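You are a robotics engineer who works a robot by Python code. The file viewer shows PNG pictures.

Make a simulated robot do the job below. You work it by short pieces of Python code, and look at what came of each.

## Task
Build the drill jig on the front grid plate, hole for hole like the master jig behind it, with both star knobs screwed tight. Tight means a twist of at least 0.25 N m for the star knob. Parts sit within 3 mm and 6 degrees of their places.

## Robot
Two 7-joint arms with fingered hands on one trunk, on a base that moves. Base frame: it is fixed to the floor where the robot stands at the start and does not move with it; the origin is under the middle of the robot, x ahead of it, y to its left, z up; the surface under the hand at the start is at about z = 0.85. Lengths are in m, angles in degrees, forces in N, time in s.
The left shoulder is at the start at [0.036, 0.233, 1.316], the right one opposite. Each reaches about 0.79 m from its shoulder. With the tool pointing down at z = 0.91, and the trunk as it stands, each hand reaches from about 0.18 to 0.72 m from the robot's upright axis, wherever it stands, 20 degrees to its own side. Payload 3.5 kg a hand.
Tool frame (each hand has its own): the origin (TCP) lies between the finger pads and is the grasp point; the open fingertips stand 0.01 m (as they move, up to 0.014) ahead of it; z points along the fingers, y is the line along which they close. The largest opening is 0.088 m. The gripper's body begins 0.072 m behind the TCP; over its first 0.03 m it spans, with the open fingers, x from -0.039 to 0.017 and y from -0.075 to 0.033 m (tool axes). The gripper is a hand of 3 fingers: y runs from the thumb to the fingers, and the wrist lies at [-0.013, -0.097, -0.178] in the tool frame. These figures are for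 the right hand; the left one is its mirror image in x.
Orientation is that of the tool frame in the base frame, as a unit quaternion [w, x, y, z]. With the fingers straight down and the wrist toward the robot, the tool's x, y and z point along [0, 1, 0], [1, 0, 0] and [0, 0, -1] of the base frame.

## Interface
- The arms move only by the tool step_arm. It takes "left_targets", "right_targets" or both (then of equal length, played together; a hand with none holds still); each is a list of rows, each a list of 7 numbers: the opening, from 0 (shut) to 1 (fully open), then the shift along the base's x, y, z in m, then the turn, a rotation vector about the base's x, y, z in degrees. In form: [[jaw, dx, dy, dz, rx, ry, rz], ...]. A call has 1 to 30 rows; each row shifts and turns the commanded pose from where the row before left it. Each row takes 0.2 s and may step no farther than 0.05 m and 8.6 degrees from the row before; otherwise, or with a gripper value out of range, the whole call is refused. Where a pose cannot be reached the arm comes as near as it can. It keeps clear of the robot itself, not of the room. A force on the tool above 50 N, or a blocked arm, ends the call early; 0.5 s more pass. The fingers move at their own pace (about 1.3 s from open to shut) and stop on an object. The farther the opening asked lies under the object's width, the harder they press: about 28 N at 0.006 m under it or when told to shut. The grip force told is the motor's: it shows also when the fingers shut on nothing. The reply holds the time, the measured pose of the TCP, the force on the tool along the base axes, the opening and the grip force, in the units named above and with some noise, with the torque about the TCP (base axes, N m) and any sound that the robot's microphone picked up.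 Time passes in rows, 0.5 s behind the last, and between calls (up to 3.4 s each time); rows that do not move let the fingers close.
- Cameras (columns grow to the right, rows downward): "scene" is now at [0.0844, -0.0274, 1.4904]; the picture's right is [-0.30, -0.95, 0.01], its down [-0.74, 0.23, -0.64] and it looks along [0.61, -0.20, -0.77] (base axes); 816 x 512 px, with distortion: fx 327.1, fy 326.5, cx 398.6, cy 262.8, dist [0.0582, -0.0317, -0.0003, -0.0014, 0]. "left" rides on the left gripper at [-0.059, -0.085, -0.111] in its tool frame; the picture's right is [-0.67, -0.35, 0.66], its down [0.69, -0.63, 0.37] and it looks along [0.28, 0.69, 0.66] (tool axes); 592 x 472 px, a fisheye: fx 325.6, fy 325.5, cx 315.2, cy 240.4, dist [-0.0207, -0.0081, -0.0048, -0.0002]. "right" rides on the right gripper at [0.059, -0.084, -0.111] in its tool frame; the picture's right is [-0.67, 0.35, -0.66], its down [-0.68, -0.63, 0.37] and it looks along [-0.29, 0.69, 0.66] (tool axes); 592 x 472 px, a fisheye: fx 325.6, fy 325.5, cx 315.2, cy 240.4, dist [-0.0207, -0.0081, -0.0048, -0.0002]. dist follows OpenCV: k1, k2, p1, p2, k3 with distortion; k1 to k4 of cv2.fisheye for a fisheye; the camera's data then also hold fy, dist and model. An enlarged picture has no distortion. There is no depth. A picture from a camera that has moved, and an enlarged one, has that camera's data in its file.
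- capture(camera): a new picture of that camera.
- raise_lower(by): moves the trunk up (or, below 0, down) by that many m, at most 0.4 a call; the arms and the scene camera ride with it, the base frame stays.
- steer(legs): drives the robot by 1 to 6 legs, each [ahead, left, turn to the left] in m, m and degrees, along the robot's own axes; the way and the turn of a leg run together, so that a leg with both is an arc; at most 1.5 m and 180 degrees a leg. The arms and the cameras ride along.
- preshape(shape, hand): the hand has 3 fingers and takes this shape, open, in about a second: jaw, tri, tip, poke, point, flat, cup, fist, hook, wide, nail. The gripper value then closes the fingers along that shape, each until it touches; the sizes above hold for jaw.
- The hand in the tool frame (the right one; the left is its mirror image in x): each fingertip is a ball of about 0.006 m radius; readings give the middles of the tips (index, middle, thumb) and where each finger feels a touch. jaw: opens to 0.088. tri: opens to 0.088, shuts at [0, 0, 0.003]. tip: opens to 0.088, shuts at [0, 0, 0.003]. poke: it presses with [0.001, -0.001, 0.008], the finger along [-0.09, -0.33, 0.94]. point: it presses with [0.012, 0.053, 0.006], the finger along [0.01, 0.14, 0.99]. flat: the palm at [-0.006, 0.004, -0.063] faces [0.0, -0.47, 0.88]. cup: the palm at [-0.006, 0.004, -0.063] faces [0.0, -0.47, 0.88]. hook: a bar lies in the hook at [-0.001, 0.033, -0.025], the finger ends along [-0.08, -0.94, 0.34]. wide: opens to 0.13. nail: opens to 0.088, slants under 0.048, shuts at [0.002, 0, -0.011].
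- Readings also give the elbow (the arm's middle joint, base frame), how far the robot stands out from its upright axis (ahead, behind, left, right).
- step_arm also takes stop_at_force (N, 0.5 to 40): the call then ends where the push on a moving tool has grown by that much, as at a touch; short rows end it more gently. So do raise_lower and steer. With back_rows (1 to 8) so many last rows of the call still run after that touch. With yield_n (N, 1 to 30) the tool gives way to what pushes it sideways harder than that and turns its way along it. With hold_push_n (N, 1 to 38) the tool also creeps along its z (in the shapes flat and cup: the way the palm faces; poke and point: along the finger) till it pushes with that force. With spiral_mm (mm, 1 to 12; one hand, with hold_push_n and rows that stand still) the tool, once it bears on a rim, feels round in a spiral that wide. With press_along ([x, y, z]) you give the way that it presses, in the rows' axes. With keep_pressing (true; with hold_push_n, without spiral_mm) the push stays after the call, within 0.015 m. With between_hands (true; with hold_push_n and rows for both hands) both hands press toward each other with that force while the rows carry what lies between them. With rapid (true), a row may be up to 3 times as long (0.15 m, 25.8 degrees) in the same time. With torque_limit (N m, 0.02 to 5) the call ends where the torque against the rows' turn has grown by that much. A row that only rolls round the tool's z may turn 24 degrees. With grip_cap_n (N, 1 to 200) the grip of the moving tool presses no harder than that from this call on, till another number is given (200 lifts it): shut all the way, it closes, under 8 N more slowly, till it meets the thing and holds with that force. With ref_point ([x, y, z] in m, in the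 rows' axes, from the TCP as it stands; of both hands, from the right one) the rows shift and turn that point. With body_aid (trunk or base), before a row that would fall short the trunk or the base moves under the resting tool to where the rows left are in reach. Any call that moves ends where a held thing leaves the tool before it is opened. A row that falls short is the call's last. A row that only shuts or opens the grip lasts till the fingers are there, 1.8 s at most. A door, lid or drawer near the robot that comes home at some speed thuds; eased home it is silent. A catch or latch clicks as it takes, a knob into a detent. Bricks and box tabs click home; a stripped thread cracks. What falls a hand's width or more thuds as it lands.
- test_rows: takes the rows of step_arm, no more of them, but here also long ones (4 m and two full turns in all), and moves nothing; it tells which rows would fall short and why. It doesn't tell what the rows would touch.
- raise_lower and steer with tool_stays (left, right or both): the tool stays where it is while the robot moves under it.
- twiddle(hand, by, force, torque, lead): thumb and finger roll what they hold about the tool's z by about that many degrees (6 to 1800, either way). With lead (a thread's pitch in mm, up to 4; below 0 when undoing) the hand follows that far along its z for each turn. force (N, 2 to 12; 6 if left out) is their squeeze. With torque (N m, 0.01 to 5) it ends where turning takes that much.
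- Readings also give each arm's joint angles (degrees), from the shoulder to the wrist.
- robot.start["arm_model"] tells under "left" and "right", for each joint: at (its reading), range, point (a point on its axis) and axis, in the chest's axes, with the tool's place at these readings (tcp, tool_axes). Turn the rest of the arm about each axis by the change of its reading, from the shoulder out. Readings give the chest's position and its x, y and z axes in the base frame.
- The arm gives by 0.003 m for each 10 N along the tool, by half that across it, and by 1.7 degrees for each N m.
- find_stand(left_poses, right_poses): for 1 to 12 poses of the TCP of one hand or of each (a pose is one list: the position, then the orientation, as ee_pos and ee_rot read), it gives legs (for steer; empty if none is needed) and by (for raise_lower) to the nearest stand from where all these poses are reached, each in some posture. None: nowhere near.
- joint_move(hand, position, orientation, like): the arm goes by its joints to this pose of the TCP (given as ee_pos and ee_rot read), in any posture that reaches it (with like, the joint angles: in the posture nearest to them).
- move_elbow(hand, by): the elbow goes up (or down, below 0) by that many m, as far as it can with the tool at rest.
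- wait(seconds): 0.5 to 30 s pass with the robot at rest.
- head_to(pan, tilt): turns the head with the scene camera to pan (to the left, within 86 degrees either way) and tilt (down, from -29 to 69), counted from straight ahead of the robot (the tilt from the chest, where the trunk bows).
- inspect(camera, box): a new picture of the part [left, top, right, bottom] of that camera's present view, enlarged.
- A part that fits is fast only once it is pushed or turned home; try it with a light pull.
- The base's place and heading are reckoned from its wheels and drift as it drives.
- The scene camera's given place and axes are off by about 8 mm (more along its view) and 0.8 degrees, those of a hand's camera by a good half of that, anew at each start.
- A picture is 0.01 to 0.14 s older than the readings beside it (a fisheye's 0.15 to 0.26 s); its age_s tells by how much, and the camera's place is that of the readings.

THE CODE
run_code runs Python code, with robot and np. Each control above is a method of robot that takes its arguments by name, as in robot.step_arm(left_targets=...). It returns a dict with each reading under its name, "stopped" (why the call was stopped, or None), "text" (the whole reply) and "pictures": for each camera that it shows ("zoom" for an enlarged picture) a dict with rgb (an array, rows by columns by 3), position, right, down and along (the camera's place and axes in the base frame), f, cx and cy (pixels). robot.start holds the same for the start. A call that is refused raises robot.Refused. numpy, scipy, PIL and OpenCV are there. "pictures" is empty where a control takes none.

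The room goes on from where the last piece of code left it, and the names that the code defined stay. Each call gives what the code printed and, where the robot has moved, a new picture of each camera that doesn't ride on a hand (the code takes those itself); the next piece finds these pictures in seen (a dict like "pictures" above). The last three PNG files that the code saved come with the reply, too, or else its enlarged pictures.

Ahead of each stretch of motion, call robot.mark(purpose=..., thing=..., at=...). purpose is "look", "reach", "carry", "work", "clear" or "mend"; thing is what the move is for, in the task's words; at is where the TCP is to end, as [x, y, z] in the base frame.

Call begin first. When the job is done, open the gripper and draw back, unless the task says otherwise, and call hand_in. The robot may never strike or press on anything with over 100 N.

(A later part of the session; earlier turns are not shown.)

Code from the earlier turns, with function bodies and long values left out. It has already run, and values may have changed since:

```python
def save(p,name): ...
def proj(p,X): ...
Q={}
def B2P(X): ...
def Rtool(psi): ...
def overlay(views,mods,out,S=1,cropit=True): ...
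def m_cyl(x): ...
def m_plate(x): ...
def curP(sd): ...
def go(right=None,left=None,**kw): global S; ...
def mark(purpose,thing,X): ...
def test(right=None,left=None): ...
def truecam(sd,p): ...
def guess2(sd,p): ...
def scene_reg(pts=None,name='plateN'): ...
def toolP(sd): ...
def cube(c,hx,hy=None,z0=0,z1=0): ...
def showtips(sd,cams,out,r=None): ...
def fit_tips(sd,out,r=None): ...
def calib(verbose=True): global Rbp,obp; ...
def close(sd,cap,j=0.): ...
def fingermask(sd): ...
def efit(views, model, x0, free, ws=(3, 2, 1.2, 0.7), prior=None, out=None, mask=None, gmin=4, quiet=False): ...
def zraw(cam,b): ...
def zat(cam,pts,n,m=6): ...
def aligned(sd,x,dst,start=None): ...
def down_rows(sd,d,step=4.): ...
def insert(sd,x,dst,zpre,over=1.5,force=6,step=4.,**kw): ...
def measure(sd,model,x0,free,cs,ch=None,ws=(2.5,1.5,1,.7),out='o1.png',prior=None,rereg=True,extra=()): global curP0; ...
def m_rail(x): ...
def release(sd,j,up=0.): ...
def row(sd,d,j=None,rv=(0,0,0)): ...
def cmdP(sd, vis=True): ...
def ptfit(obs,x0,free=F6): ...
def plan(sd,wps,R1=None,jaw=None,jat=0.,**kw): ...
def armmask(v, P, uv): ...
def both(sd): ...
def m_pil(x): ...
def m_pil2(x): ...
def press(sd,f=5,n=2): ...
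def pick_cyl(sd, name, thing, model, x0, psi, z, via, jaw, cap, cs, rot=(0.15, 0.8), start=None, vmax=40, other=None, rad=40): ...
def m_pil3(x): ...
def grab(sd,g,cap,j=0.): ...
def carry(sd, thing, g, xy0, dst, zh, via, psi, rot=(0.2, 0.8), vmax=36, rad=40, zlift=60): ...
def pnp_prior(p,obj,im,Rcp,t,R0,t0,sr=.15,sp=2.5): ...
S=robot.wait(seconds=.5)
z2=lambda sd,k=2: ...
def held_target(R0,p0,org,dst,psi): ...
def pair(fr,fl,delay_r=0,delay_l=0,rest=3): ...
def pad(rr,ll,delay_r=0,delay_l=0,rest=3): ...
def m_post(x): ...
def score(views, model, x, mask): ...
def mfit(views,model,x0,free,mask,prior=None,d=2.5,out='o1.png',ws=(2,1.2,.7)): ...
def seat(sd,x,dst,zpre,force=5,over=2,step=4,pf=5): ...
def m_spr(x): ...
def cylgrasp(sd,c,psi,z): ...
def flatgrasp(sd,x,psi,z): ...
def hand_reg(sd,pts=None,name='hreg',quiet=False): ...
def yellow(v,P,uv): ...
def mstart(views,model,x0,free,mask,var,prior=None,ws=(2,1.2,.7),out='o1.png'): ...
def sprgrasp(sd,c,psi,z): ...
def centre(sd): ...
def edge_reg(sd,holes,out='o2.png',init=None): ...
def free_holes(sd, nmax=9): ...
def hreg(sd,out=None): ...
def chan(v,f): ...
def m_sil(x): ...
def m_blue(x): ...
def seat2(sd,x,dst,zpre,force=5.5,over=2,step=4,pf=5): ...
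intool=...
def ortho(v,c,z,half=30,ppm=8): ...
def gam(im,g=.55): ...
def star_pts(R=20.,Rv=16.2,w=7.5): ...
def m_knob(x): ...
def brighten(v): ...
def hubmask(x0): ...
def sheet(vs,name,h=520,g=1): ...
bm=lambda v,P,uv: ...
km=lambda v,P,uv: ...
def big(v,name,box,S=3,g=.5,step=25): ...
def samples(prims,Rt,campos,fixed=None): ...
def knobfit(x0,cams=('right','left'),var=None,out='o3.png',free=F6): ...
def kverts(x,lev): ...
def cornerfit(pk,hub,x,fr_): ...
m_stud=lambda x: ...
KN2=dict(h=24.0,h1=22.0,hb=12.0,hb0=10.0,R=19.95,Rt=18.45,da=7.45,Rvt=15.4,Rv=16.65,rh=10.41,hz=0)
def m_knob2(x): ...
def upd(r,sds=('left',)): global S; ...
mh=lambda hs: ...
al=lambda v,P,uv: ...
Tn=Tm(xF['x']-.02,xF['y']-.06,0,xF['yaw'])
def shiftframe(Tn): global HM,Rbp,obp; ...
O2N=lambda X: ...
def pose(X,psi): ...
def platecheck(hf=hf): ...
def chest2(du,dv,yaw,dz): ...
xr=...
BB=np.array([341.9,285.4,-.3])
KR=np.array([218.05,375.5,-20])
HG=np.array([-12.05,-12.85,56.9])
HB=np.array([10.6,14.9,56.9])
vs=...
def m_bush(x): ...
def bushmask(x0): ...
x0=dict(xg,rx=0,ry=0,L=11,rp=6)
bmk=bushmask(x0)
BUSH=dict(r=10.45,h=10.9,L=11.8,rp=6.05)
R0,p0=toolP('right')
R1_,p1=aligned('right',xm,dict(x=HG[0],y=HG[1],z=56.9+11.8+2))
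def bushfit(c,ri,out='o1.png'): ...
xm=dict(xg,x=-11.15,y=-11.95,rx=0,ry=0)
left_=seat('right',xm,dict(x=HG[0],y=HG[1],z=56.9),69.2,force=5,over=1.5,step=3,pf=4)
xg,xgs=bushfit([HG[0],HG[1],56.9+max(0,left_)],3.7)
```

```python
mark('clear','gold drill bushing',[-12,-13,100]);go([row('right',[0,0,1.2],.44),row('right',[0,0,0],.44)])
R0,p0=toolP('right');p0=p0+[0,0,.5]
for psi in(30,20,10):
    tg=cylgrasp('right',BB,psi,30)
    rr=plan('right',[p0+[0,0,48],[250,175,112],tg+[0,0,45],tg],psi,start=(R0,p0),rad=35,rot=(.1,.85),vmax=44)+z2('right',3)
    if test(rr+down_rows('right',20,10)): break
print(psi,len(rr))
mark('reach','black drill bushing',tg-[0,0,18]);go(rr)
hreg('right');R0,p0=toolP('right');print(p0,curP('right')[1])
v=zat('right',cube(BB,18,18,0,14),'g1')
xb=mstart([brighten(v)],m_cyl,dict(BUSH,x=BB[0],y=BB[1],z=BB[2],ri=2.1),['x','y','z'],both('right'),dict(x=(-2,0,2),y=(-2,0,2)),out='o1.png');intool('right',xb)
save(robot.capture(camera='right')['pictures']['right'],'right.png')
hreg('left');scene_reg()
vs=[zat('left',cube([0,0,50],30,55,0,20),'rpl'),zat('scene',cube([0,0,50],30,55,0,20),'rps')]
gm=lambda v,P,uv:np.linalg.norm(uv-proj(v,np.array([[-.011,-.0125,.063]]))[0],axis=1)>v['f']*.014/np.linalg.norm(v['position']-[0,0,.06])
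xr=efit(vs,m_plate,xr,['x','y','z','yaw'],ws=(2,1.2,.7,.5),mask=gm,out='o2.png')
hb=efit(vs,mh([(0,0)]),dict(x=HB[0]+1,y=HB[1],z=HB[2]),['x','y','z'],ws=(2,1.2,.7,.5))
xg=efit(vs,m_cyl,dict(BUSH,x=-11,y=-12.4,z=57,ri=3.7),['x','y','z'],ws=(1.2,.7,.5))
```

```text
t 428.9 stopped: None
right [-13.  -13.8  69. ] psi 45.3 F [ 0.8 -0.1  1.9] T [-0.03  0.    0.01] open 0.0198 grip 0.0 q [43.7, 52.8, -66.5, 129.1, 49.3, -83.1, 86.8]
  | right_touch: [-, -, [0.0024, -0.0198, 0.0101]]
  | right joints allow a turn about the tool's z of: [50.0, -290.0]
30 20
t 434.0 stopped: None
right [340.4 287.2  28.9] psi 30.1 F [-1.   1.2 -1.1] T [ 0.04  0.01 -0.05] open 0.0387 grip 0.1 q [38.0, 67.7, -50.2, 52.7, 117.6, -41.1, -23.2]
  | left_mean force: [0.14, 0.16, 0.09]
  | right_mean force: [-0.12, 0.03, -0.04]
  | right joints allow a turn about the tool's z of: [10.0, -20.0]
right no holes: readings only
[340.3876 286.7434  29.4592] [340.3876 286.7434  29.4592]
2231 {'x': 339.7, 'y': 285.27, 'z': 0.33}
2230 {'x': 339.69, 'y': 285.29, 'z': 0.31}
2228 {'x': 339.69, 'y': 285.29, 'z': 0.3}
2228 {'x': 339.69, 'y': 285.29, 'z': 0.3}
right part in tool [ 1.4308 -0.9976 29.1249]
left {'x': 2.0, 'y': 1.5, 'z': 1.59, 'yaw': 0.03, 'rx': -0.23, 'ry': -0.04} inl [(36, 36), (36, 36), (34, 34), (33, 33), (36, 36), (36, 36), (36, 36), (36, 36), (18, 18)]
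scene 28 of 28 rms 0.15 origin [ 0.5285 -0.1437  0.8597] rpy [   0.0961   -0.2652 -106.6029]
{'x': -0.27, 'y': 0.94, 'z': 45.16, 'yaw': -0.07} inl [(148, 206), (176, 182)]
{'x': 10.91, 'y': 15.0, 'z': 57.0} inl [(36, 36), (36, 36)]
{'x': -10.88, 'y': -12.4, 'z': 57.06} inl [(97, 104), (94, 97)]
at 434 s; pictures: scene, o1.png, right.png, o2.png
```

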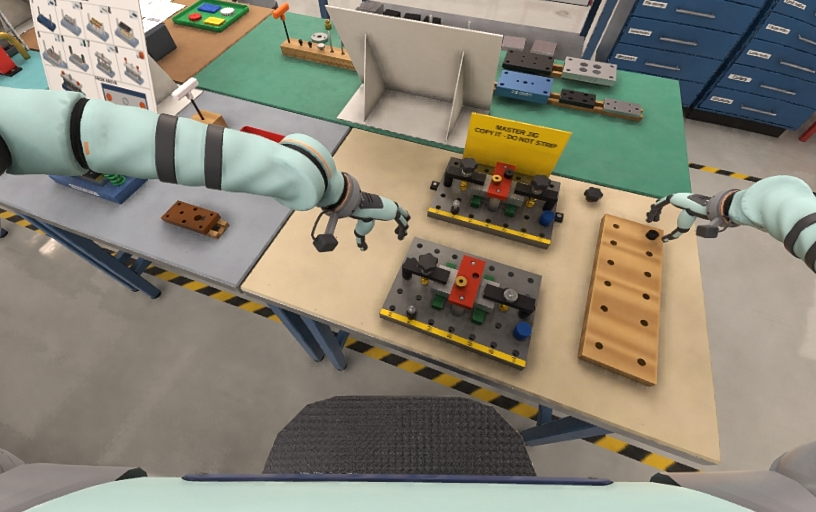

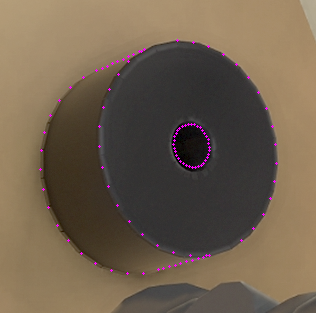

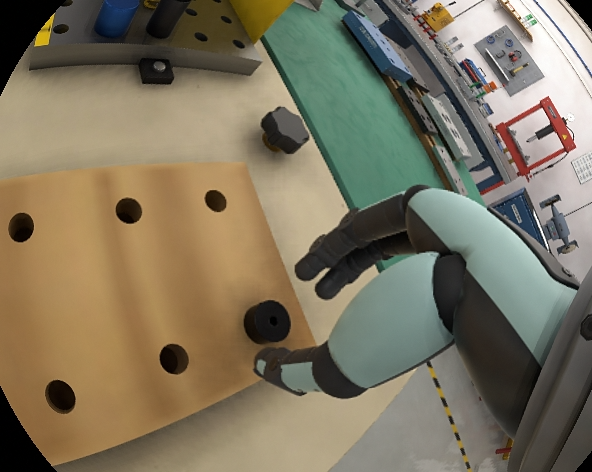

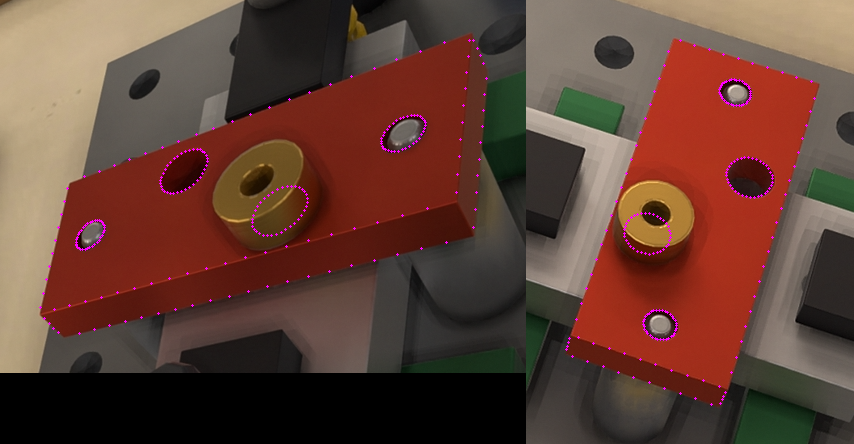

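```python
HB=np.array([10.9,15.0,57.0])
c_=np.array([xb['x'],xb['y'],0.1]);tg=c_+[0,0,12.2]-R0@np.array([-.4,-.6,0])
rr=plan('right',[tg],R0,start=(R0,p0),vmax=6)+z2('right',2)
go(rr,stop_at_force=6)
hreg('right');R0,p0=toolP('right')
v=zat('right',cube(c_,18,18,0,14),'g1')
xb=efit([brighten(v)],m_cyl,xb,['x','y','z'],ws=(2,1.2,.7),mask=both('right'),out='o1.png');e=intool('right',xb)
```

```text
t 435.5 stopped: None
right [338.8 285.1  13.1] psi 30.1 F [ 0.6 -0.3  0.5] T [-0.01 -0.06  0.03] open 0.0387 grip 0.0 q [37.9, 65.7, -51.4, 50.2, 119.0, -39.4, -26.2]
  | left_mean force: [0.07, 0.04, -0.19]
  | right_mean force: [0.37, 0.22, -0.44]
  | right joints allow a turn about the tool's z of: [10.0, -20.0]
right no holes: readings only
{'x': 340.63, 'y': 286.5, 'z': -0.4} inl [(91, 104)]
right part in tool [-1.1864 -0.0844 13.4916]
at 436 s; pictures: scene, o1.png
```

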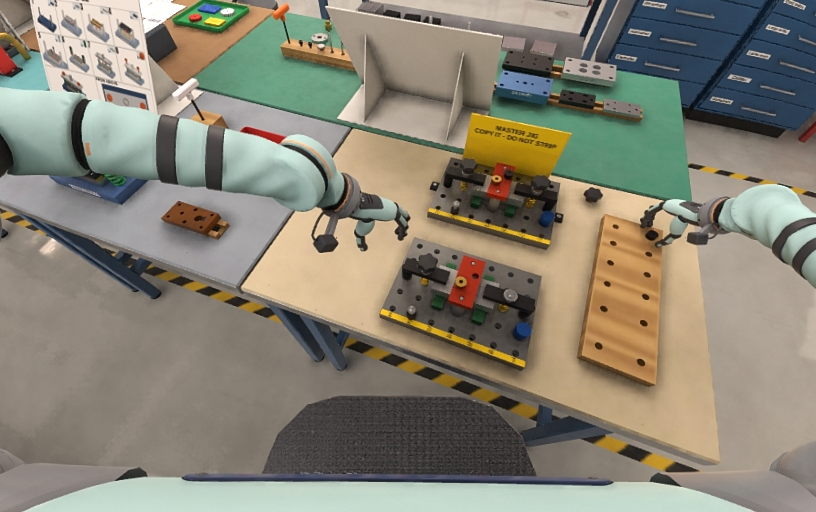

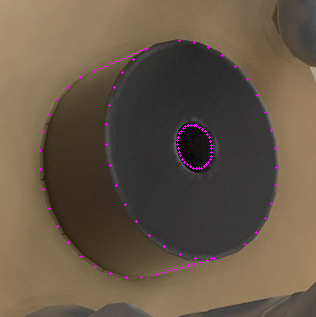

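```python
go([row('right',[0,0,-1.3],0.)]+[row('right',[0,0,0],0.)]*5,grip_cap_n=6.5);print(S['right_fingertips']);cc=centre('right')
if cc is not None and S['right_finger_force']>4:
    hreg('right');R0,p0=toolP('right');R1=Rtool(48)
    tg=HB+[0,0,17]-R1@np.array([-2.0,-.2,12.0])+[2.5,0,-1]
    up=[row('right',[0,0,z]) for z in(3,5,6,7)]
    rr=up+plan('right',[p0+[0,0,75],[230,180,115],tg+[12,12,25],tg],48,start=(R0,p0+[0,0,21]),rad=35,vmax=42,rot=(.2,.9))+z2('right',4)
    print(len(rr))
    if test(rr):
        mark('carry','black drill bushing',HB+[0,0,12]);go(rr);centre('right')
        hreg('right');R0,p0=toolP('right');cb_=p0+R0@np.array([-2,-.2,12]);print(cb_)
        xb,xbs=bushfit(cb_,2.1)
```

```text
t 437.2 stopped: None
right [339.4 285.3  12. ] psi 30.1 F [0.1 0.3 1.3] T [-0.    0.05  0.03] open 0.0135 grip 4.1 q [37.7, 65.6, -51.3, 50.2, 119.0, -39.3, -26.4]
  | left_mean force: [0.14, 0.16, -0.14]
  | right_mean force: [-0.11, -0.03, 0.45]
  | right_touch: [[0.0034, 0.0087, 0.0053], [-0.0071, 0.0075, 0.0025], [-0.0011, -0.0112, 0.0027]]
  | right joints allow a turn about the tool's z of: [10.0, -20.0]
[[0.0046, 0.012, 0.0039], [-0.0101, 0.0126, 0.0027], [-0.0002, -0.015, 0.0021]]
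centre by touch [-0.8327 -0.8017] r 10.401777804497584
right no holes: readings only
24
t 442.9 stopped: None
right [12.1  9.5 83. ] psi 48.0 F [ 0.7  0.3 -0.3] T [-0.05  0.01  0.02] open 0.0134 grip 6.5 q [44.8, 60.4, -64.1, 129.4, 53.0, -74.5, 77.9]
  | left_mean force: [-0.11, -0.21, 0.02]
  | right_mean force: [0.2, -0.1, -0.63]
  | right_touch: [[0.003, 0.0077, 0.0043], [-0.0081, 0.0087, 0.0025], [-0.001, -0.0097, 0.0023]]
  | right joints allow a turn about the tool's z of: [60.0, -290.0]
centre by touch [-3.29   -0.0138] r 9.953217524122927
right {'x': -0.93, 'y': 0.96, 'z': 0.73, 'yaw': 0.07, 'rx': 0.01, 'ry': -0.01} inl [(34, 36), (36, 36), (36, 36), (36, 36), (35, 35), (36, 36), (36, 36), (36, 36), (36, 36)]
[13.4127 11.7802 70.8558]
right {'x': -0.93, 'y': 0.96, 'z': 0.73, 'yaw': 0.07, 'rx': 0.01, 'ry': -0.01} inl [(34, 36), (36, 36), (36, 36), (36, 36), (35, 35), (36, 36), (36, 36), (36, 36), (36, 36)]
left {'x': 0.25, 'y': 1.93, 'z': 0.45, 'yaw': 0.11, 'rx': -0.18, 'ry': 0.02} inl [(36, 36), (36, 36), (33, 33), (34, 34), (33, 33), (36, 36), (36, 36), (36, 36), (20, 20)]
scene 23 of 23 rms 0.08 origin [ 0.5285 -0.1437  0.8597] rpy [   0.0777   -0.2806 -106.6086]
3207 {'x': 14.3, 'y': 12.58, 'z': 71.61, 'rx': -0.51, 'ry': -3.17}
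3207 {'x': 14.29, 'y': 12.58, 'z': 71.62, 'rx': -0.52, 'ry': -3.15}
3206 {'x': 14.29, 'y': 12.57, 'z': 71.62, 'rx': -0.52, 'ry': -3.15}
3202 {'x': 14.24, 'y': 12.55, 'z': 71.67, 'rx': -0.45, 'ry': -3.27}
{'x': 14.42, 'y': 12.79} inl [(41, 60)]
right part in tool [-3.1902 -0.3197 11.2412]
at 443 s; pictures: scene, o1.png
```

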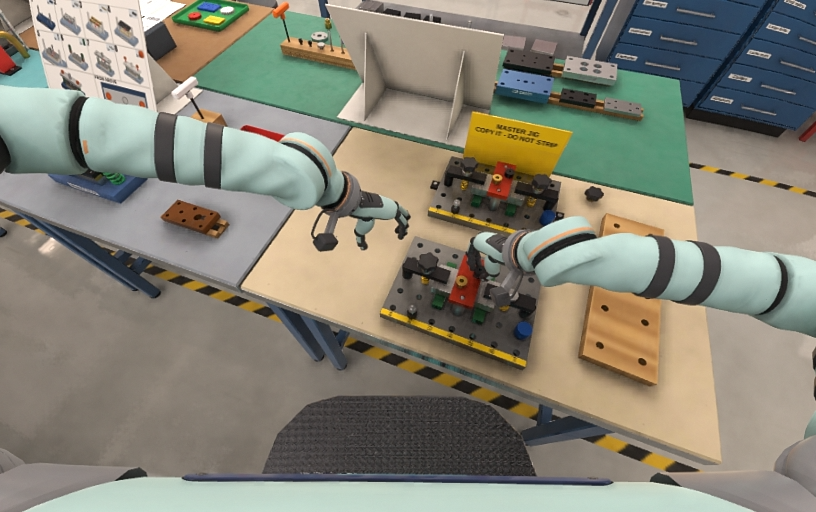

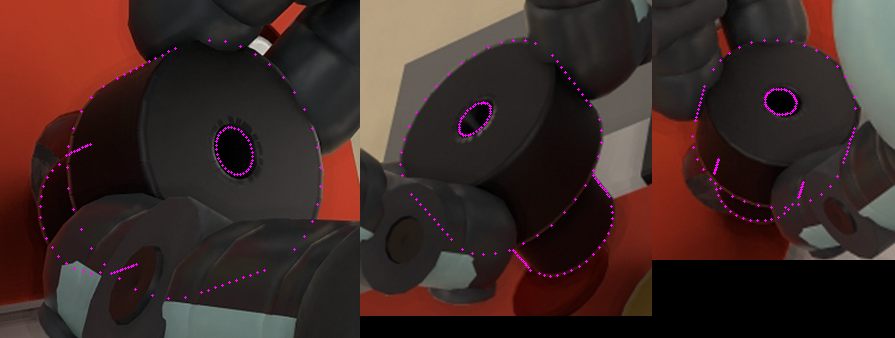

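```python
R0,p0=toolP('right');R1_,p1=aligned('right',xb,dict(x=HB[0],y=HB[1],z=57+11.8+1.8))
go(plan('right',[p1],R1_,start=(R0,p0),N=3)+z2('right',3))
xb,xbs=bushfit([HB[0],HB[1],70.6],2.1)
```

```text
t 444.3 stopped: None
right [ 8.6 15.1 83.8] psi 47.8 F [-0.9 -0.6 -0.3] T [ 0.01 -0.02  0.  ] open 0.0128 grip 4.8 q [43.1, 61.0, -63.0, 129.0, 50.1, -70.5, 76.9]
  | left_mean force: [-0.32, 0.04, 0.01]
  | right_mean force: [0.15, 0.21, -0.26]
  | right_touch: [[0.0028, 0.007, 0.004], [-0.0083, 0.0091, 0.0031], [-0.0013, -0.0107, 0.0028]]
  | right joints allow a turn about the tool's z of: [60.0, -40.0]
right {'x': -1.32, 'y': 0.2, 'z': 0.4, 'yaw': -0.0, 'rx': -0.08, 'ry': -0.06} inl [(32, 35), (36, 36), (36, 36), (34, 34), (36, 36), (36, 36), (36, 36), (36, 36), (36, 36)]
left {'x': 0.47, 'y': 1.79, 'z': 0.49, 'yaw': 0.11, 'rx': -0.18, 'ry': 0.02} inl [(36, 36), (36, 36), (33, 33), (33, 33), (34, 34), (36, 36), (36, 36), (36, 36), (20, 20)]
scene 23 of 23 rms 0.08 origin [ 0.5284 -0.1437  0.8598] rpy [   0.0696   -0.2769 -106.6063]
3181 {'x': 11.71, 'y': 16.56, 'z': 71.57, 'rx': 0.03, 'ry': 0.82}
3177 {'x': 11.66, 'y': 16.55, 'z': 71.56, 'rx': -0.07, 'ry': 1.09}
3140 {'x': 11.65, 'y': 16.55, 'z': 71.59, 'rx': -0.09, 'ry': 0.94}
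2758 {'x': 11.67, 'y': 16.0, 'z': 71.78, 'rx': 0.95, 'ry': 2.55}
{'x': 11.9, 'y': 16.12} inl [(42, 54)]
right part in tool [-3.2256 -0.7149 11.201 ]
at 444 s; pictures: scene, o1.png
```

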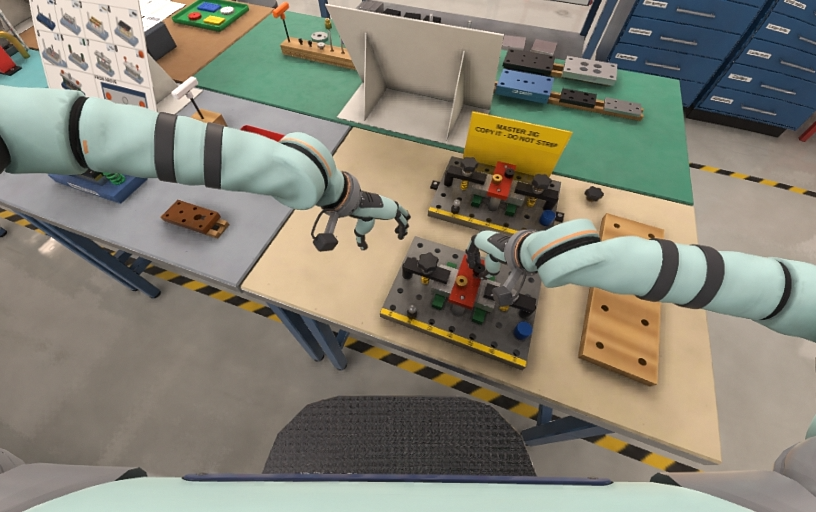

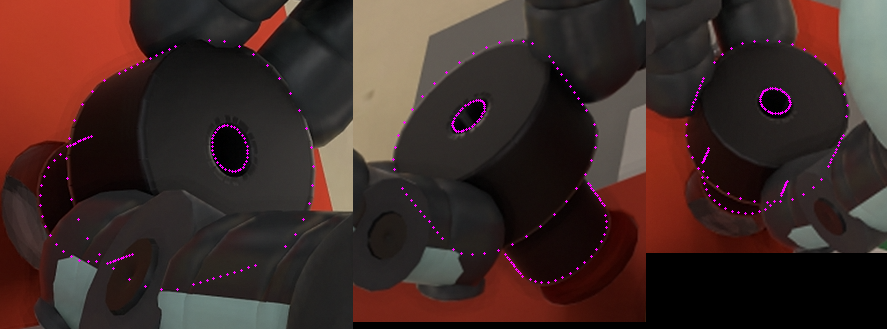

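```python
xm=dict(xb,x=11.6,y=16.3,rx=0,ry=0)
left_=seat('right',xm,dict(x=HB[0],y=HB[1],z=57.0),70.3,force=5,over=1.2,step=3,pf=4)
xb,xbs=bushfit([HB[0],HB[1],57+max(0,left_)],2.1)
```

```text
t 446.2 stopped: None
right [ 8.4 13.1 69.5] psi 48.0 F [-0.4 -0.1  1.3] T [-0.05 -0.06  0.  ] open 0.0128 grip 5.1 q [41.5, 59.6, -63.7, 127.4, 47.4, -69.3, 76.4]
  | right_touch: [[0.0028, 0.0067, 0.0037], [-0.0084, 0.0083, 0.0035], [0.0013, -0.0133, 0.0049]]
  | right joints allow a turn about the tool's z of: [70.0, -40.0]
above seat 0.3
t 447.1 stopped: None
right [ 8.9 12.8 69.2] psi 48.1 F [0.8 0.  3.7] T [-0.07 -0.01  0.05] open 0.013 grip 6.1 q [41.5, 59.7, -63.7, 127.4, 47.5, -69.2, 76.3]
  | left_mean force: [0.05, 0.26, -0.16]
  | right_mean force: [-0.21, -0.79, 3.17]
  | right_touch: [[0.0036, 0.0075, 0.0038], [-0.008, 0.0085, 0.003], [0.0004, -0.0133, 0.0061]]
  | right joints allow a turn about the tool's z of: [70.0, -40.0]
above seat -0.0
right {'x': -1.18, 'y': 1.67, 'z': 0.3, 'yaw': 0.01, 'rx': -0.11, 'ry': 0.02} inl [(33, 35), (36, 36), (36, 36), (35, 36), (34, 35), (36, 36), (36, 36), (36, 36), (36, 36)]
left {'x': 0.2, 'y': 2.04, 'z': 0.36, 'yaw': 0.12, 'rx': -0.19, 'ry': 0.01} inl [(36, 36), (36, 36), (34, 34), (35, 35), (35, 35), (36, 36), (36, 36), (36, 36), (17, 18)]
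scene 23 of 23 rms 0.08 origin [ 0.5285 -0.1436  0.8598] rpy [   0.0724   -0.2665 -106.6104]
2611 {'x': 10.79, 'y': 15.47, 'z': 56.92, 'rx': 1.73, 'ry': 2.36}
2606 {'x': 10.78, 'y': 15.46, 'z': 56.93, 'rx': 1.76, 'ry': 2.37}
2604 {'x': 10.78, 'y': 15.46, 'z': 56.93, 'rx': 1.79, 'ry': 2.4}
2603 {'x': 10.8, 'y': 15.4, 'z': 56.93, 'rx': 1.42, 'ry': 2.31}
{'x': 10.81, 'y': 15.67} inl [(50, 62)]
right part in tool [-3.4139 -0.1909 11.218 ]
at 447 s; pictures: scene, o1.png
```

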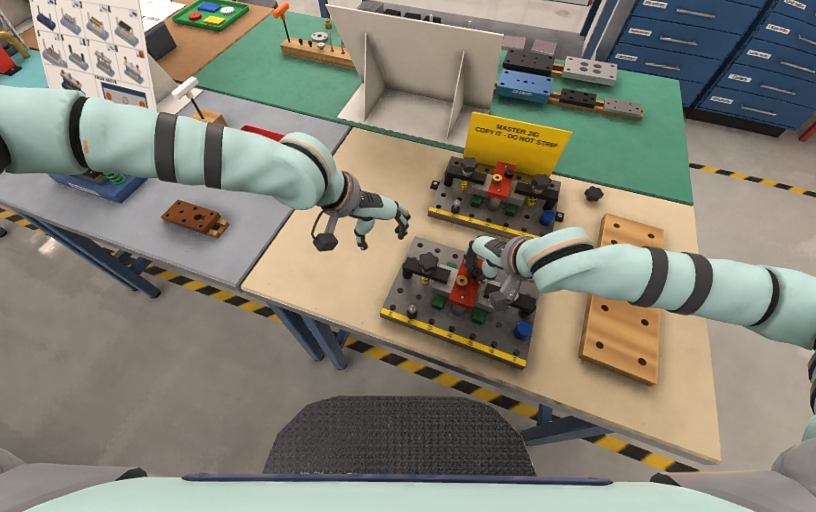

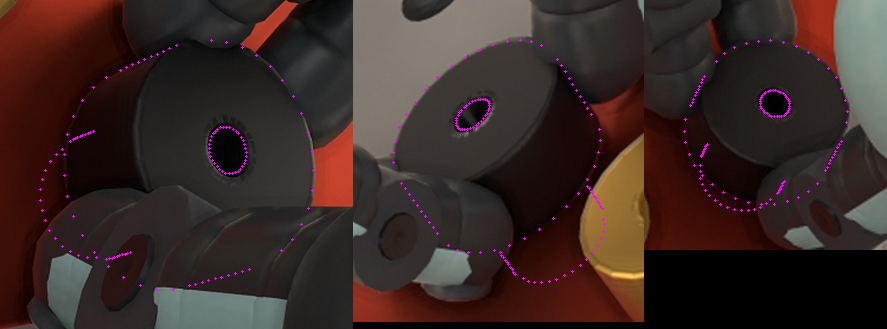

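```python
mark('clear','black drill bushing',[10,14,105]);go([row('right',[0,0,1.5],.44),row('right',[0,0,0],.44)])
R0,p0=toolP('right');p0=p0+[0,0,.5]
tg=KR+[0,0,20+28+90]-Rtool(-2)@np.array([-1,-.3,0])
rr=plan('right',[p0+[0,0,50],[200,190,128],tg],-2,start=(R0,p0),rad=35,rot=(.1,.9),vmax=44,jaw=.68,jat=.3)+z2('right',0)
print(len(rr))
if test(rr):
    mark('reach','star knob',KR+[0,0,20]);go(rr)
    print(B2P(S['left_elbow'])*1000,B2P(S['right_elbow'])*1000)
    hreg('left');scene_reg()
    vs=[zat('left',cube([0,0,50],30,55,0,20),'rpl'),zat('scene',cube([0,0,50],30,55,0,20),'rps')]
    xg=efit(vs,m_cyl,dict(BUSH,x=-11,y=-12.4,z=57,ri=3.7),['x','y','z'],ws=(1.2,.7,.5));xb=efit(vs,m_cyl,dict(BUSH,x=11,y=15.4,z=57,ri=2.1),['x','y','z'],ws=(1.2,.7,.5));overlay(vs,[m_cyl(xg),m_cyl(xb)],'o1.png')
    save(robot.capture(camera='right')['pictures']['right'],'right.png')
```

```text
t 448.0 stopped: None
right [ 8.5 13.  69.7] psi 47.8 F [ 0.2 -0.1  0.8] T [-0.03 -0.05 -0.03] open 0.0183 grip 0.1 q [41.5, 59.6, -63.6, 127.5, 47.5, -69.4, 76.4]
  | right_touch: [-, -, [0.0021, -0.0205, 0.0102]]
  | right joints allow a turn about the tool's z of: [70.0, -40.0]
15
t 451.9 stopped: None
right [215.9 376.1 118.7] psi -2.0 F [0.4 0.3 0.2] T [ 0.01 -0.01 -0.01] open 0.0624 grip 0.1 q [62.0, 53.1, -55.4, 45.3, 75.5, -58.5, 49.1]
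  | right joints allow a turn about the tool's z of: [40.0, -30.0]
[-443.5981 -245.5494  428.9546] [311.8933   3.2584 337.3546]
left {'x': 0.56, 'y': 1.46, 'z': 0.57, 'yaw': 0.11, 'rx': -0.17, 'ry': 0.02} inl [(36, 36), (36, 36), (34, 34), (32, 32), (36, 36), (36, 36), (36, 36), (36, 36), (19, 19)]
scene 27 of 27 rms 0.15 origin [ 0.5284 -0.1437  0.8596] rpy [   0.0887   -0.2757 -106.607 ]
{'x': -10.99, 'y': -12.48, 'z': 57.08} inl [(99, 104), (90, 94)]
{'x': 10.36, 'y': 15.61, 'z': 57.12} inl [(75, 103), (90, 101)]
at 452 s; pictures: scene, o1.png, right.png
```

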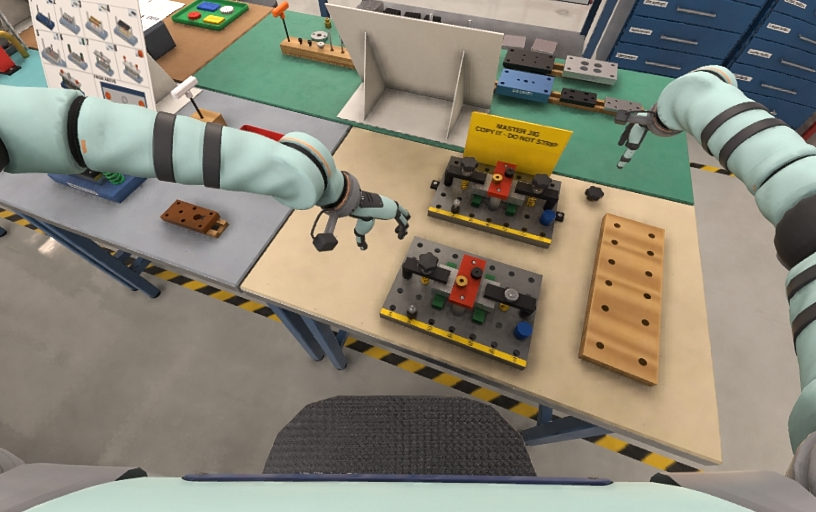

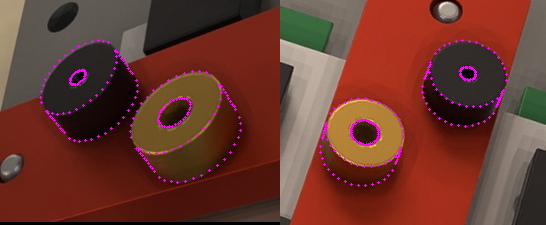

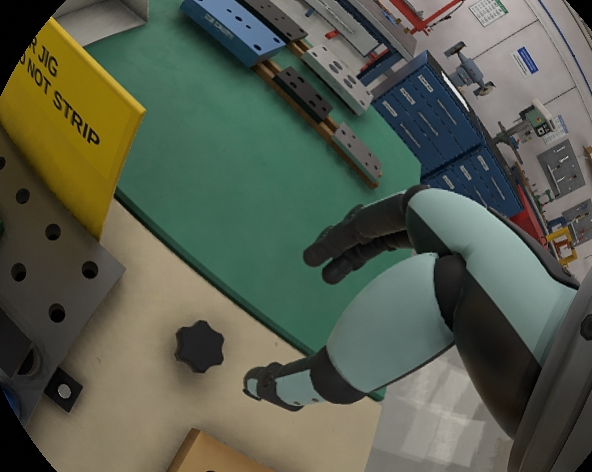

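```python
print(robot.test_rows(right_targets=down_rows('right',120,10))['text'])
```

```text
right hand would fall short: row 10, 11, 12 (row 10: the arm is stretched; short by 0.006 m and 0.0 degrees; the last pose is in reach with the trunk moved by -0.1 m; with body_aid the robot looks for a place from which the rows are in reach)
right fingertips at the last pose, as now bent (base frame): [[0.863, -0.459, 0.863], [0.859, -0.472, 0.864], [0.793, -0.441, 0.864]]
at 452 s; pictures: scene
```

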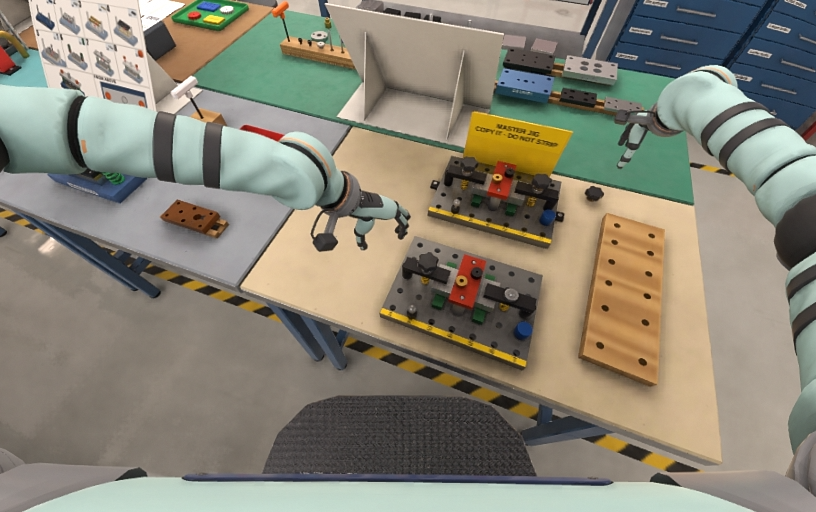

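```python
r=upd(robot.raise_lower(by=-0.085,tool_stays='left'),('left','right'));print(r['chest position'],r['chest axes'])
hreg('right');R0,p0=toolP('right');print(p0,curP('right')[1])
x0=dict(KN2,x=KR[0],y=KR[1],z=-20,yaw=-1.4,rx=0,ry=0)
xkr=knobfit(x0,cams=('right',),var=dict(x=(-2,0,2),y=(-2,0,2)),free=['x','y','yaw']);intool('right',xkr)
xkr2=knobfit(xkr,cams=('right',),var=dict(z=(-1,0,1)),free=['x','y','z','yaw']);intool('right',xkr2)
save(robot.capture(camera='right')['pictures']['right'],'right.png')
```

```text
t 453.9 stopped: None
left [-161.4  -18.4  129.5] psi -45.2 F [ 0.2 -0.3 -0.5] T [-0.02  0.   -0.01] open 0.0534 grip 0.0 q [101.3, 58.7, -92.8, 120.3, 93.3, -42.2, 33.6]
right [216.7 376.5  33.2] psi -2.0 F [-0.6  0.2 -0.6] T [0.03 0.04 0.  ] open 0.0624 grip 0.1 q [53.1, 52.0, -27.9, 57.1, 62.4, -71.9, 51.1]
[0.1439, -0.0467, 1.1766] [[0.9901, 0.0841, -0.112], [-0.0846, 0.9964, 0.0008], [0.1117, 0.0087, 0.9937]]
right {'x': -0.0, 'y': -0.01, 'z': -0.0, 'yaw': 0.0, 'rx': -0.0, 'ry': 0.0} inl [(1, 1), (0, 0)]
[214.625  375.4234  33.972 ] [214.6226 375.4174  33.9702]
763 {'x': 216.87, 'y': 376.02, 'yaw': -1.93}
760 {'x': 217.07, 'y': 375.83, 'yaw': -2.31}
751 {'x': 216.89, 'y': 376.01, 'yaw': -1.96}
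743 {'x': 216.9, 'y': 376.01, 'yaw': -1.95}
right part in tool [-2.3685  0.5001 53.9678]
850 {'x': 214.45, 'y': 373.01, 'z': -15.28, 'yaw': -2.15}
838 {'x': 214.36, 'y': 372.94, 'z': -15.12, 'yaw': -2.14}
838 {'x': 214.37, 'y': 372.94, 'z': -15.13, 'yaw': -2.15}
right part in tool [-0.0407 -2.5746 49.2483]
at 454 s; pictures: scene, o3.png, right.png
```

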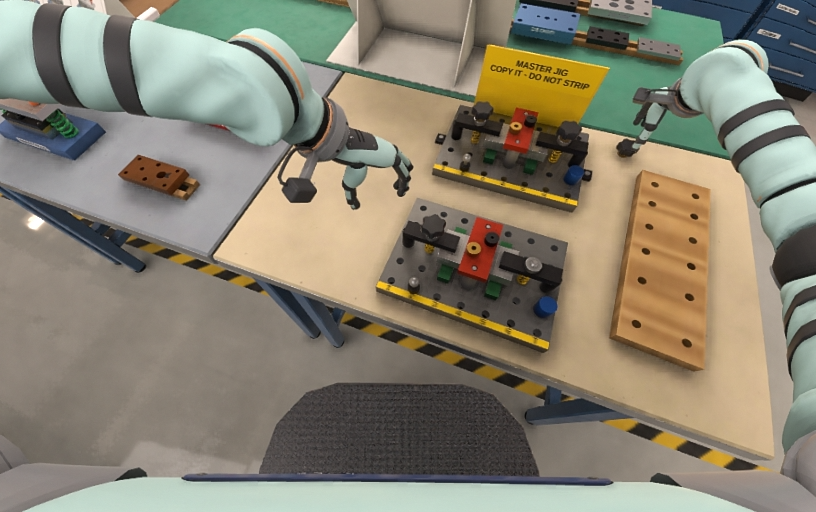

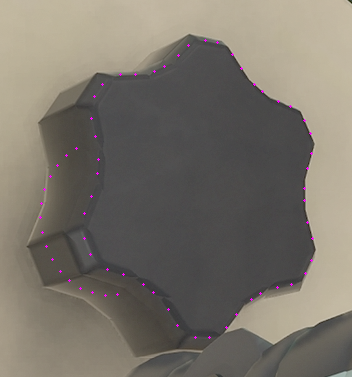

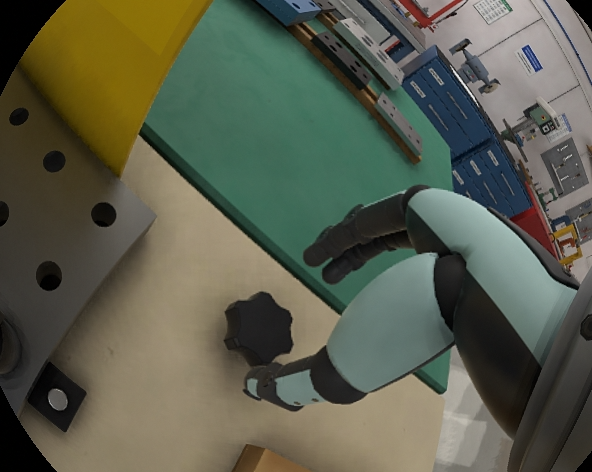

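```python
MH=lambda a,b:Tn[0].T@(np.array([a/1000,.285+b/1000,0])-Tn[1])
edge_reg('right',[MH(120,80),MH(120,40),MH(80,80),MH(40,80)],out='o2.png');R0,p0=toolP('right');print(p0,curP('right')[1])
xkr=knobfit(x0,cams=('right',),var=dict(x=(-2,0,2),y=(-2,0,2)),free=['x','y','yaw']);intool('right',xkr)
```

```text
{'x': -2.3, 'y': -0.41, 'z': 2.08, 'yaw': 0.0, 'rx': -0.01, 'ry': 0.05} inl [(36, 36), (36, 36), (36, 36), (36, 36)]
[217.0181 375.8388  31.9555] [214.6226 375.4174  33.9702]
809 {'x': 218.36, 'y': 375.25, 'yaw': -2.41}
808 {'x': 218.37, 'y': 375.27, 'yaw': -2.35}
807 {'x': 218.36, 'y': 375.25, 'yaw': -2.4}
800 {'x': 218.35, 'y': 375.26, 'yaw': -2.35}
right part in tool [-1.4586 -0.7162 51.9509]
at 454 s; pictures: _t.png, o2.png, o3.png
```

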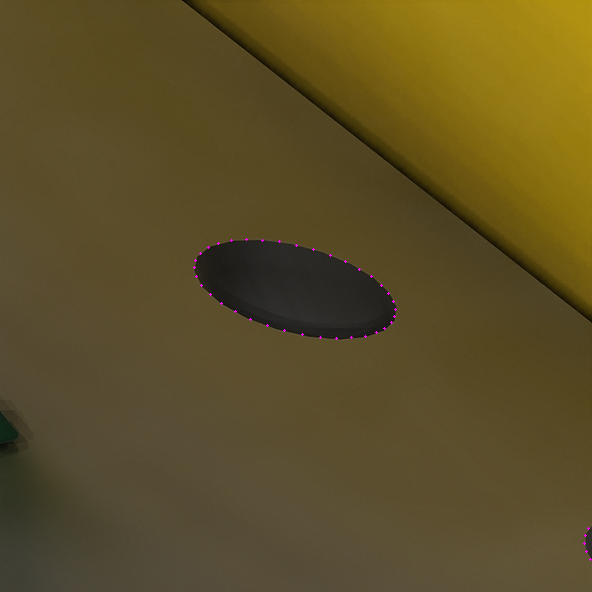

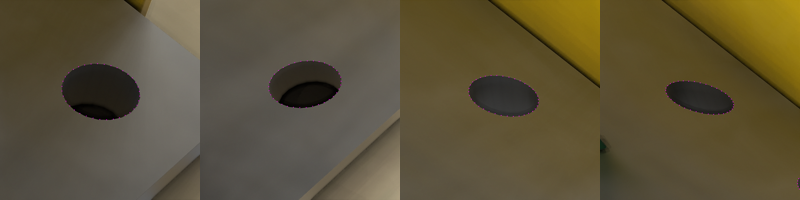

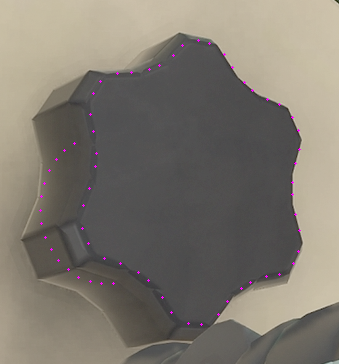

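```python
c_=np.array([218.3,375.3,-20]);tg=c_+[0,0,20]-R0@np.array([-1.2,-.3,0])
rr=plan('right',[tg],R0,start=(R0,p0),vmax=9)+z2('right',2)
if test(rr):
    go(rr,stop_at_force=6)
    edge_reg('right',[MH(120,80),MH(120,40),MH(80,80)],out=None);R0,p0=toolP('right');e=R0.T@(c_-p0);print(p0,e)
    if not S['stopped'] and abs(e[0]+1.2)<2.5 and abs(e[1])<2.5:
        go([row('right',[0,0,0],0.)]*6,grip_cap_n=7);print(S['right_fingertips']);centre('right')
    save(robot.capture(camera='right')['pictures']['right'],'right.png')
```

```text
t 456.5 stopped: None
right [214.3 375.7   1.9] psi -2.0 F [ 0.6 -0.1 -0.4] T [ 0.02  0.01 -0.02] open 0.0624 grip 0.0 q [51.8, 49.8, -28.8, 53.9, 59.7, -66.9, 49.3]
  | left_mean force: [-0.15, -0.07, -0.05]
  | right_mean force: [-0.18, -0.09, 0.26]
  | right joints allow a turn about the tool's z of: [50.0, -40.0]
{'x': -1.06, 'y': 0.04, 'z': 1.81, 'yaw': 0.0, 'rx': -0.0, 'ry': -0.01} inl [(36, 36), (36, 36), (36, 36)]
[216.8418 376.0269   0.2619] [-1.499  -0.6914 20.2601]
t 459.2 stopped: None
right [214.1 375.8   1.8] psi -2.0 F [ 0.5 -0.3  0. ] T [-0.02 -0.02  0.03] open 0.0331 grip 5.2 q [51.8, 49.8, -28.8, 53.9, 59.7, -66.9, 49.3]
  | left_mean force: [0.15, -0.04, 0.11]
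  | right_mean force: [0.04, 0.03, -0.19]
  | right_touch: [[0.0039, 0.0167, 0.0029], [-0.0083, 0.0157, 0.0029], [-0.0013, -0.0227, 0.0026]]
  | right joints allow a turn about the tool's z of: [50.0, -40.0]
[[0.0051, 0.0218, 0.0026], [-0.0092, 0.0207, 0.0033], [0.0001, -0.0268, 0.0033]]
centre by touch [-0.6473 -2.743 ] r 19.96767412620191
at 459 s; pictures: scene, right.png
```

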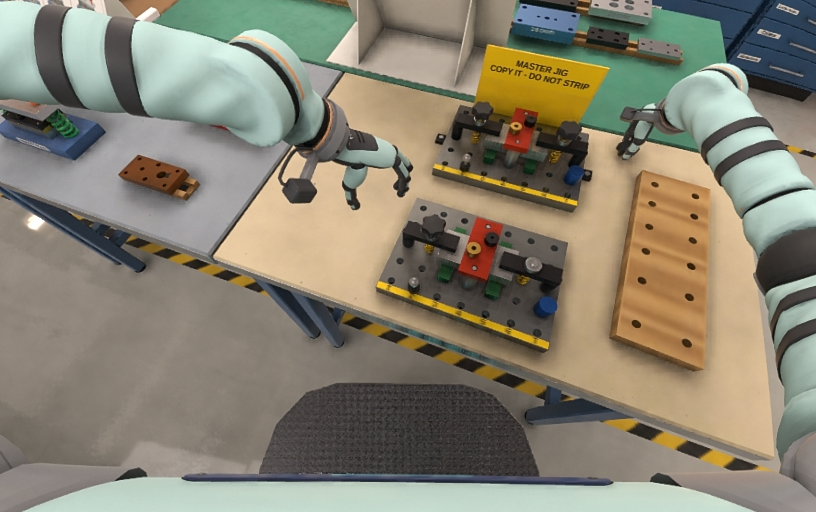

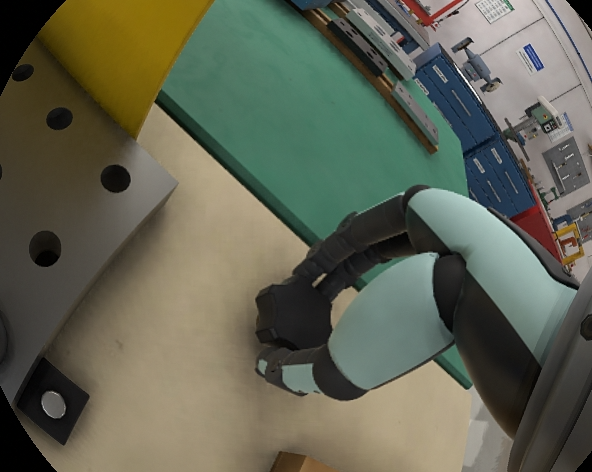

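```python
mark('carry','star knob',[80,0,86])
go([row('right',[0,0,z]) for z in(3,6,10)])
r=upd(robot.raise_lower(by=0.085,tool_stays='left'),('left','right'));print(r['chest position'],r['chest axes']);centre('right')
R0,p0=curP('right');print(p0)
for psi in(90,120,150,175):
    rr=plan('right',[[190,180,125],[85,5,112],[80,0,86]],psi,start=(R0,p0),N=12)
    n=min(18,int((psi+70)/12));rows=rr+[row('right',[0,0,0],None,[0,0,-12])]*n
    t=robot.test_rows(right_targets=rows)['text'].split('\n')[0];print(psi,'to',psi-12*n,t[:330],'\n')
```

```text
t 460.3 stopped: None
right [215.3 374.9  21. ] psi -2.0 F [ 0.8 -0.5 -0.2] T [ 0.04 -0.02  0.03] open 0.032 grip 6.3 q [52.3, 51.1, -28.0, 56.4, 61.1, -70.3, 50.7]
  | right_touch: [[0.0043, 0.0175, 0.0029], [-0.0088, 0.0156, 0.0033], [-0.0006, -0.0212, 0.0027]]
  | right joints allow a turn about the tool's z of: [50.0, -40.0]
t 462.3 stopped: None
left [-163.6  -17.8  127.2] psi -45.1 F [ 1.3  0.9 -0.1] T [0.   0.   0.03] open 0.0534 grip 0.1 q [87.2, 50.7, -96.6, 111.5, 80.4, -35.2, 31.6]
right [214.7 377.3 105.1] psi -2.1 F [-1.4  0.   0.3] T [-0.02  0.   -0.02] open 0.033 grip 6.7 q [52.3, 40.6, -14.4, 44.4, 50.1, -69.6, 40.0]
  | right_touch: [[0.0045, 0.0169, 0.0026], [-0.0092, 0.0157, 0.003], [-0.0008, -0.0216, 0.0028]]
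[0.1228, -0.0492, 1.2615] [[0.9955, 0.0846, -0.0421], [-0.0846, 0.9964, 0.0008], [0.042, 0.0028, 0.9991]]
centre by touch [-0.7477 -1.9924] r 19.607681554046426
[214.7818 376.3867 105.3245]
90 to -66 right hand would fall short: row 24, 25 (row 24: the arm would meet the robot's body; short by 0.001 m and 8.0 degrees; the last pose is in reach with the trunk moved by -0.05 m; with body_aid the robot looks for a place from which the rows are in reach) 

120 to -60 right hand would fall short: row 26, 27 (row 26: the arm would meet the robot's body; short by 0.0 m and 3.0 degrees; the last pose is in reach with the trunk moved by -0.05 m; with body_aid the robot looks for a place from which the rows are in reach) 

150 to -66 right hand would fall short: row 29, 30 (row 29: the arm would meet the robot's body; short by 0.0 m and 9.0 degrees; the last pose is in reach with the trunk moved by -0.05 m; with body_aid the robot looks for a place from which the rows are in reach) 

175 to -41 every row is in reach
at 462 s; pictures: scene
```

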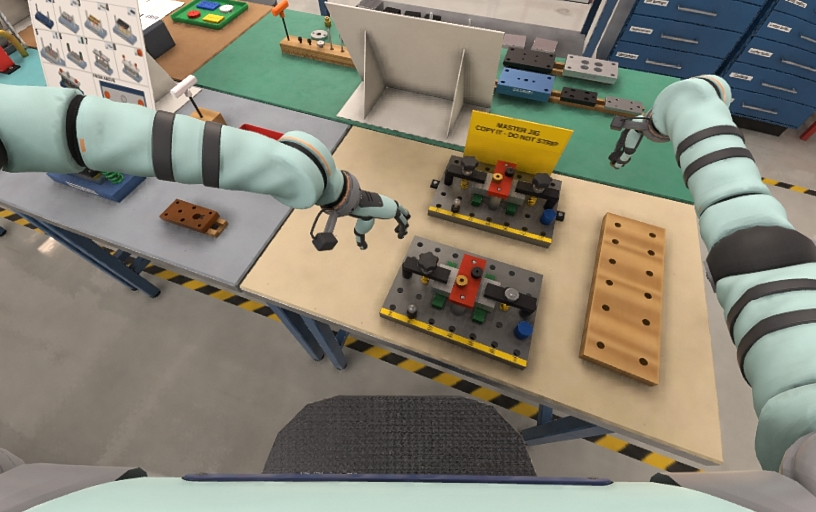

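```python
R1=Rtool(165);tg=np.array([80,0,66+20.3])-R1@np.array([-1.2,-.3,0])
rr=plan('right',[[190,180,125],[85,8,114],tg],165,start=(R0,p0),rad=35,rot=(0,1),wmax=8.55);print(len(rr));rr+=z2('right',min(4,30-len(rr)))
if test(rr):
    go(rr);centre('right')
    hreg('right');hreg('left');R0,p0=toolP('right');print(R0,p0);ck=p0+R0@np.array([-1.2,-.3,20.3]);print(ck)
    xk=knobfit(dict(KN2,x=ck[0],y=ck[1],z=ck[2],yaw=-2.3+167,rx=0,ry=0),var=dict(x=(-1.5,0,1.5),y=(-1.5,0,1.5),yaw=(-4,4)));intool('right',xk)
    sheet([Q['kright'],Q['kleft']],'a.png',h=592,g=.6)
```

```text
25
t 468.9 stopped: None
right [80.9 -1.2 86.7] psi 164.7 F [-0.2 -0.1  0.3] T [-0.   -0.02  0.  ] open 0.0323 grip 6.5 q [35.5, 44.6, -33.4, 100.2, 143.5, -134.1, -43.0]
  | left_mean force: [0.22, -0.08, 0.0]
  | right_mean force: [-0.13, 0.03, -0.3]
  | right_touch: [[0.0041, 0.0167, 0.0027], [-0.0076, 0.0169, 0.004], [-0.001, -0.0223, 0.0039]]
  | right joints allow a turn about the tool's z of: [190.0, -170.0]
centre by touch [-2.0769 -2.3257] r 20.00330250997078
right {'x': -2.06, 'y': -0.36, 'z': 0.24, 'yaw': 0.07, 'rx': -0.02, 'ry': -0.13} inl [(36, 36), (36, 36), (36, 36), (36, 36), (36, 36), (36, 36), (36, 36)]
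left {'x': 0.32, 'y': 1.85, 'z': 0.41, 'yaw': 0.12, 'rx': -0.18, 'ry': 0.02} inl [(36, 36), (36, 36), (34, 34), (34, 34), (35, 35), (36, 36), (36, 36), (36, 36), (18, 20)]
[[ 0.9647 -0.2632 -0.0008]
 [-0.2632 -0.9647 -0.0013]
 [-0.0004  0.0015 -1.    ]] [82.666  -0.5206 86.3559]
[81.5705  0.0579 66.056 ]
1780 {'x': 81.41, 'y': 1.62, 'z': 65.49, 'yaw': 165.87, 'rx': 0.39, 'ry': -0.21}
1779 {'x': 81.41, 'y': 1.64, 'z': 65.49, 'yaw': 165.88, 'rx': 0.46, 'ry': -0.24}
1738 {'x': 81.41, 'y': 1.61, 'z': 65.48, 'yaw': 165.53, 'rx': 0.22, 'ry': -0.19}
1738 {'x': 81.34, 'y': 1.64, 'z': 65.57, 'yaw': 165.87, 'rx': 0.66, 'ry': -0.4}
right part in tool [-1.766  -1.7641 20.8611]
at 469 s; pictures: scene, o3.png, a.png
```

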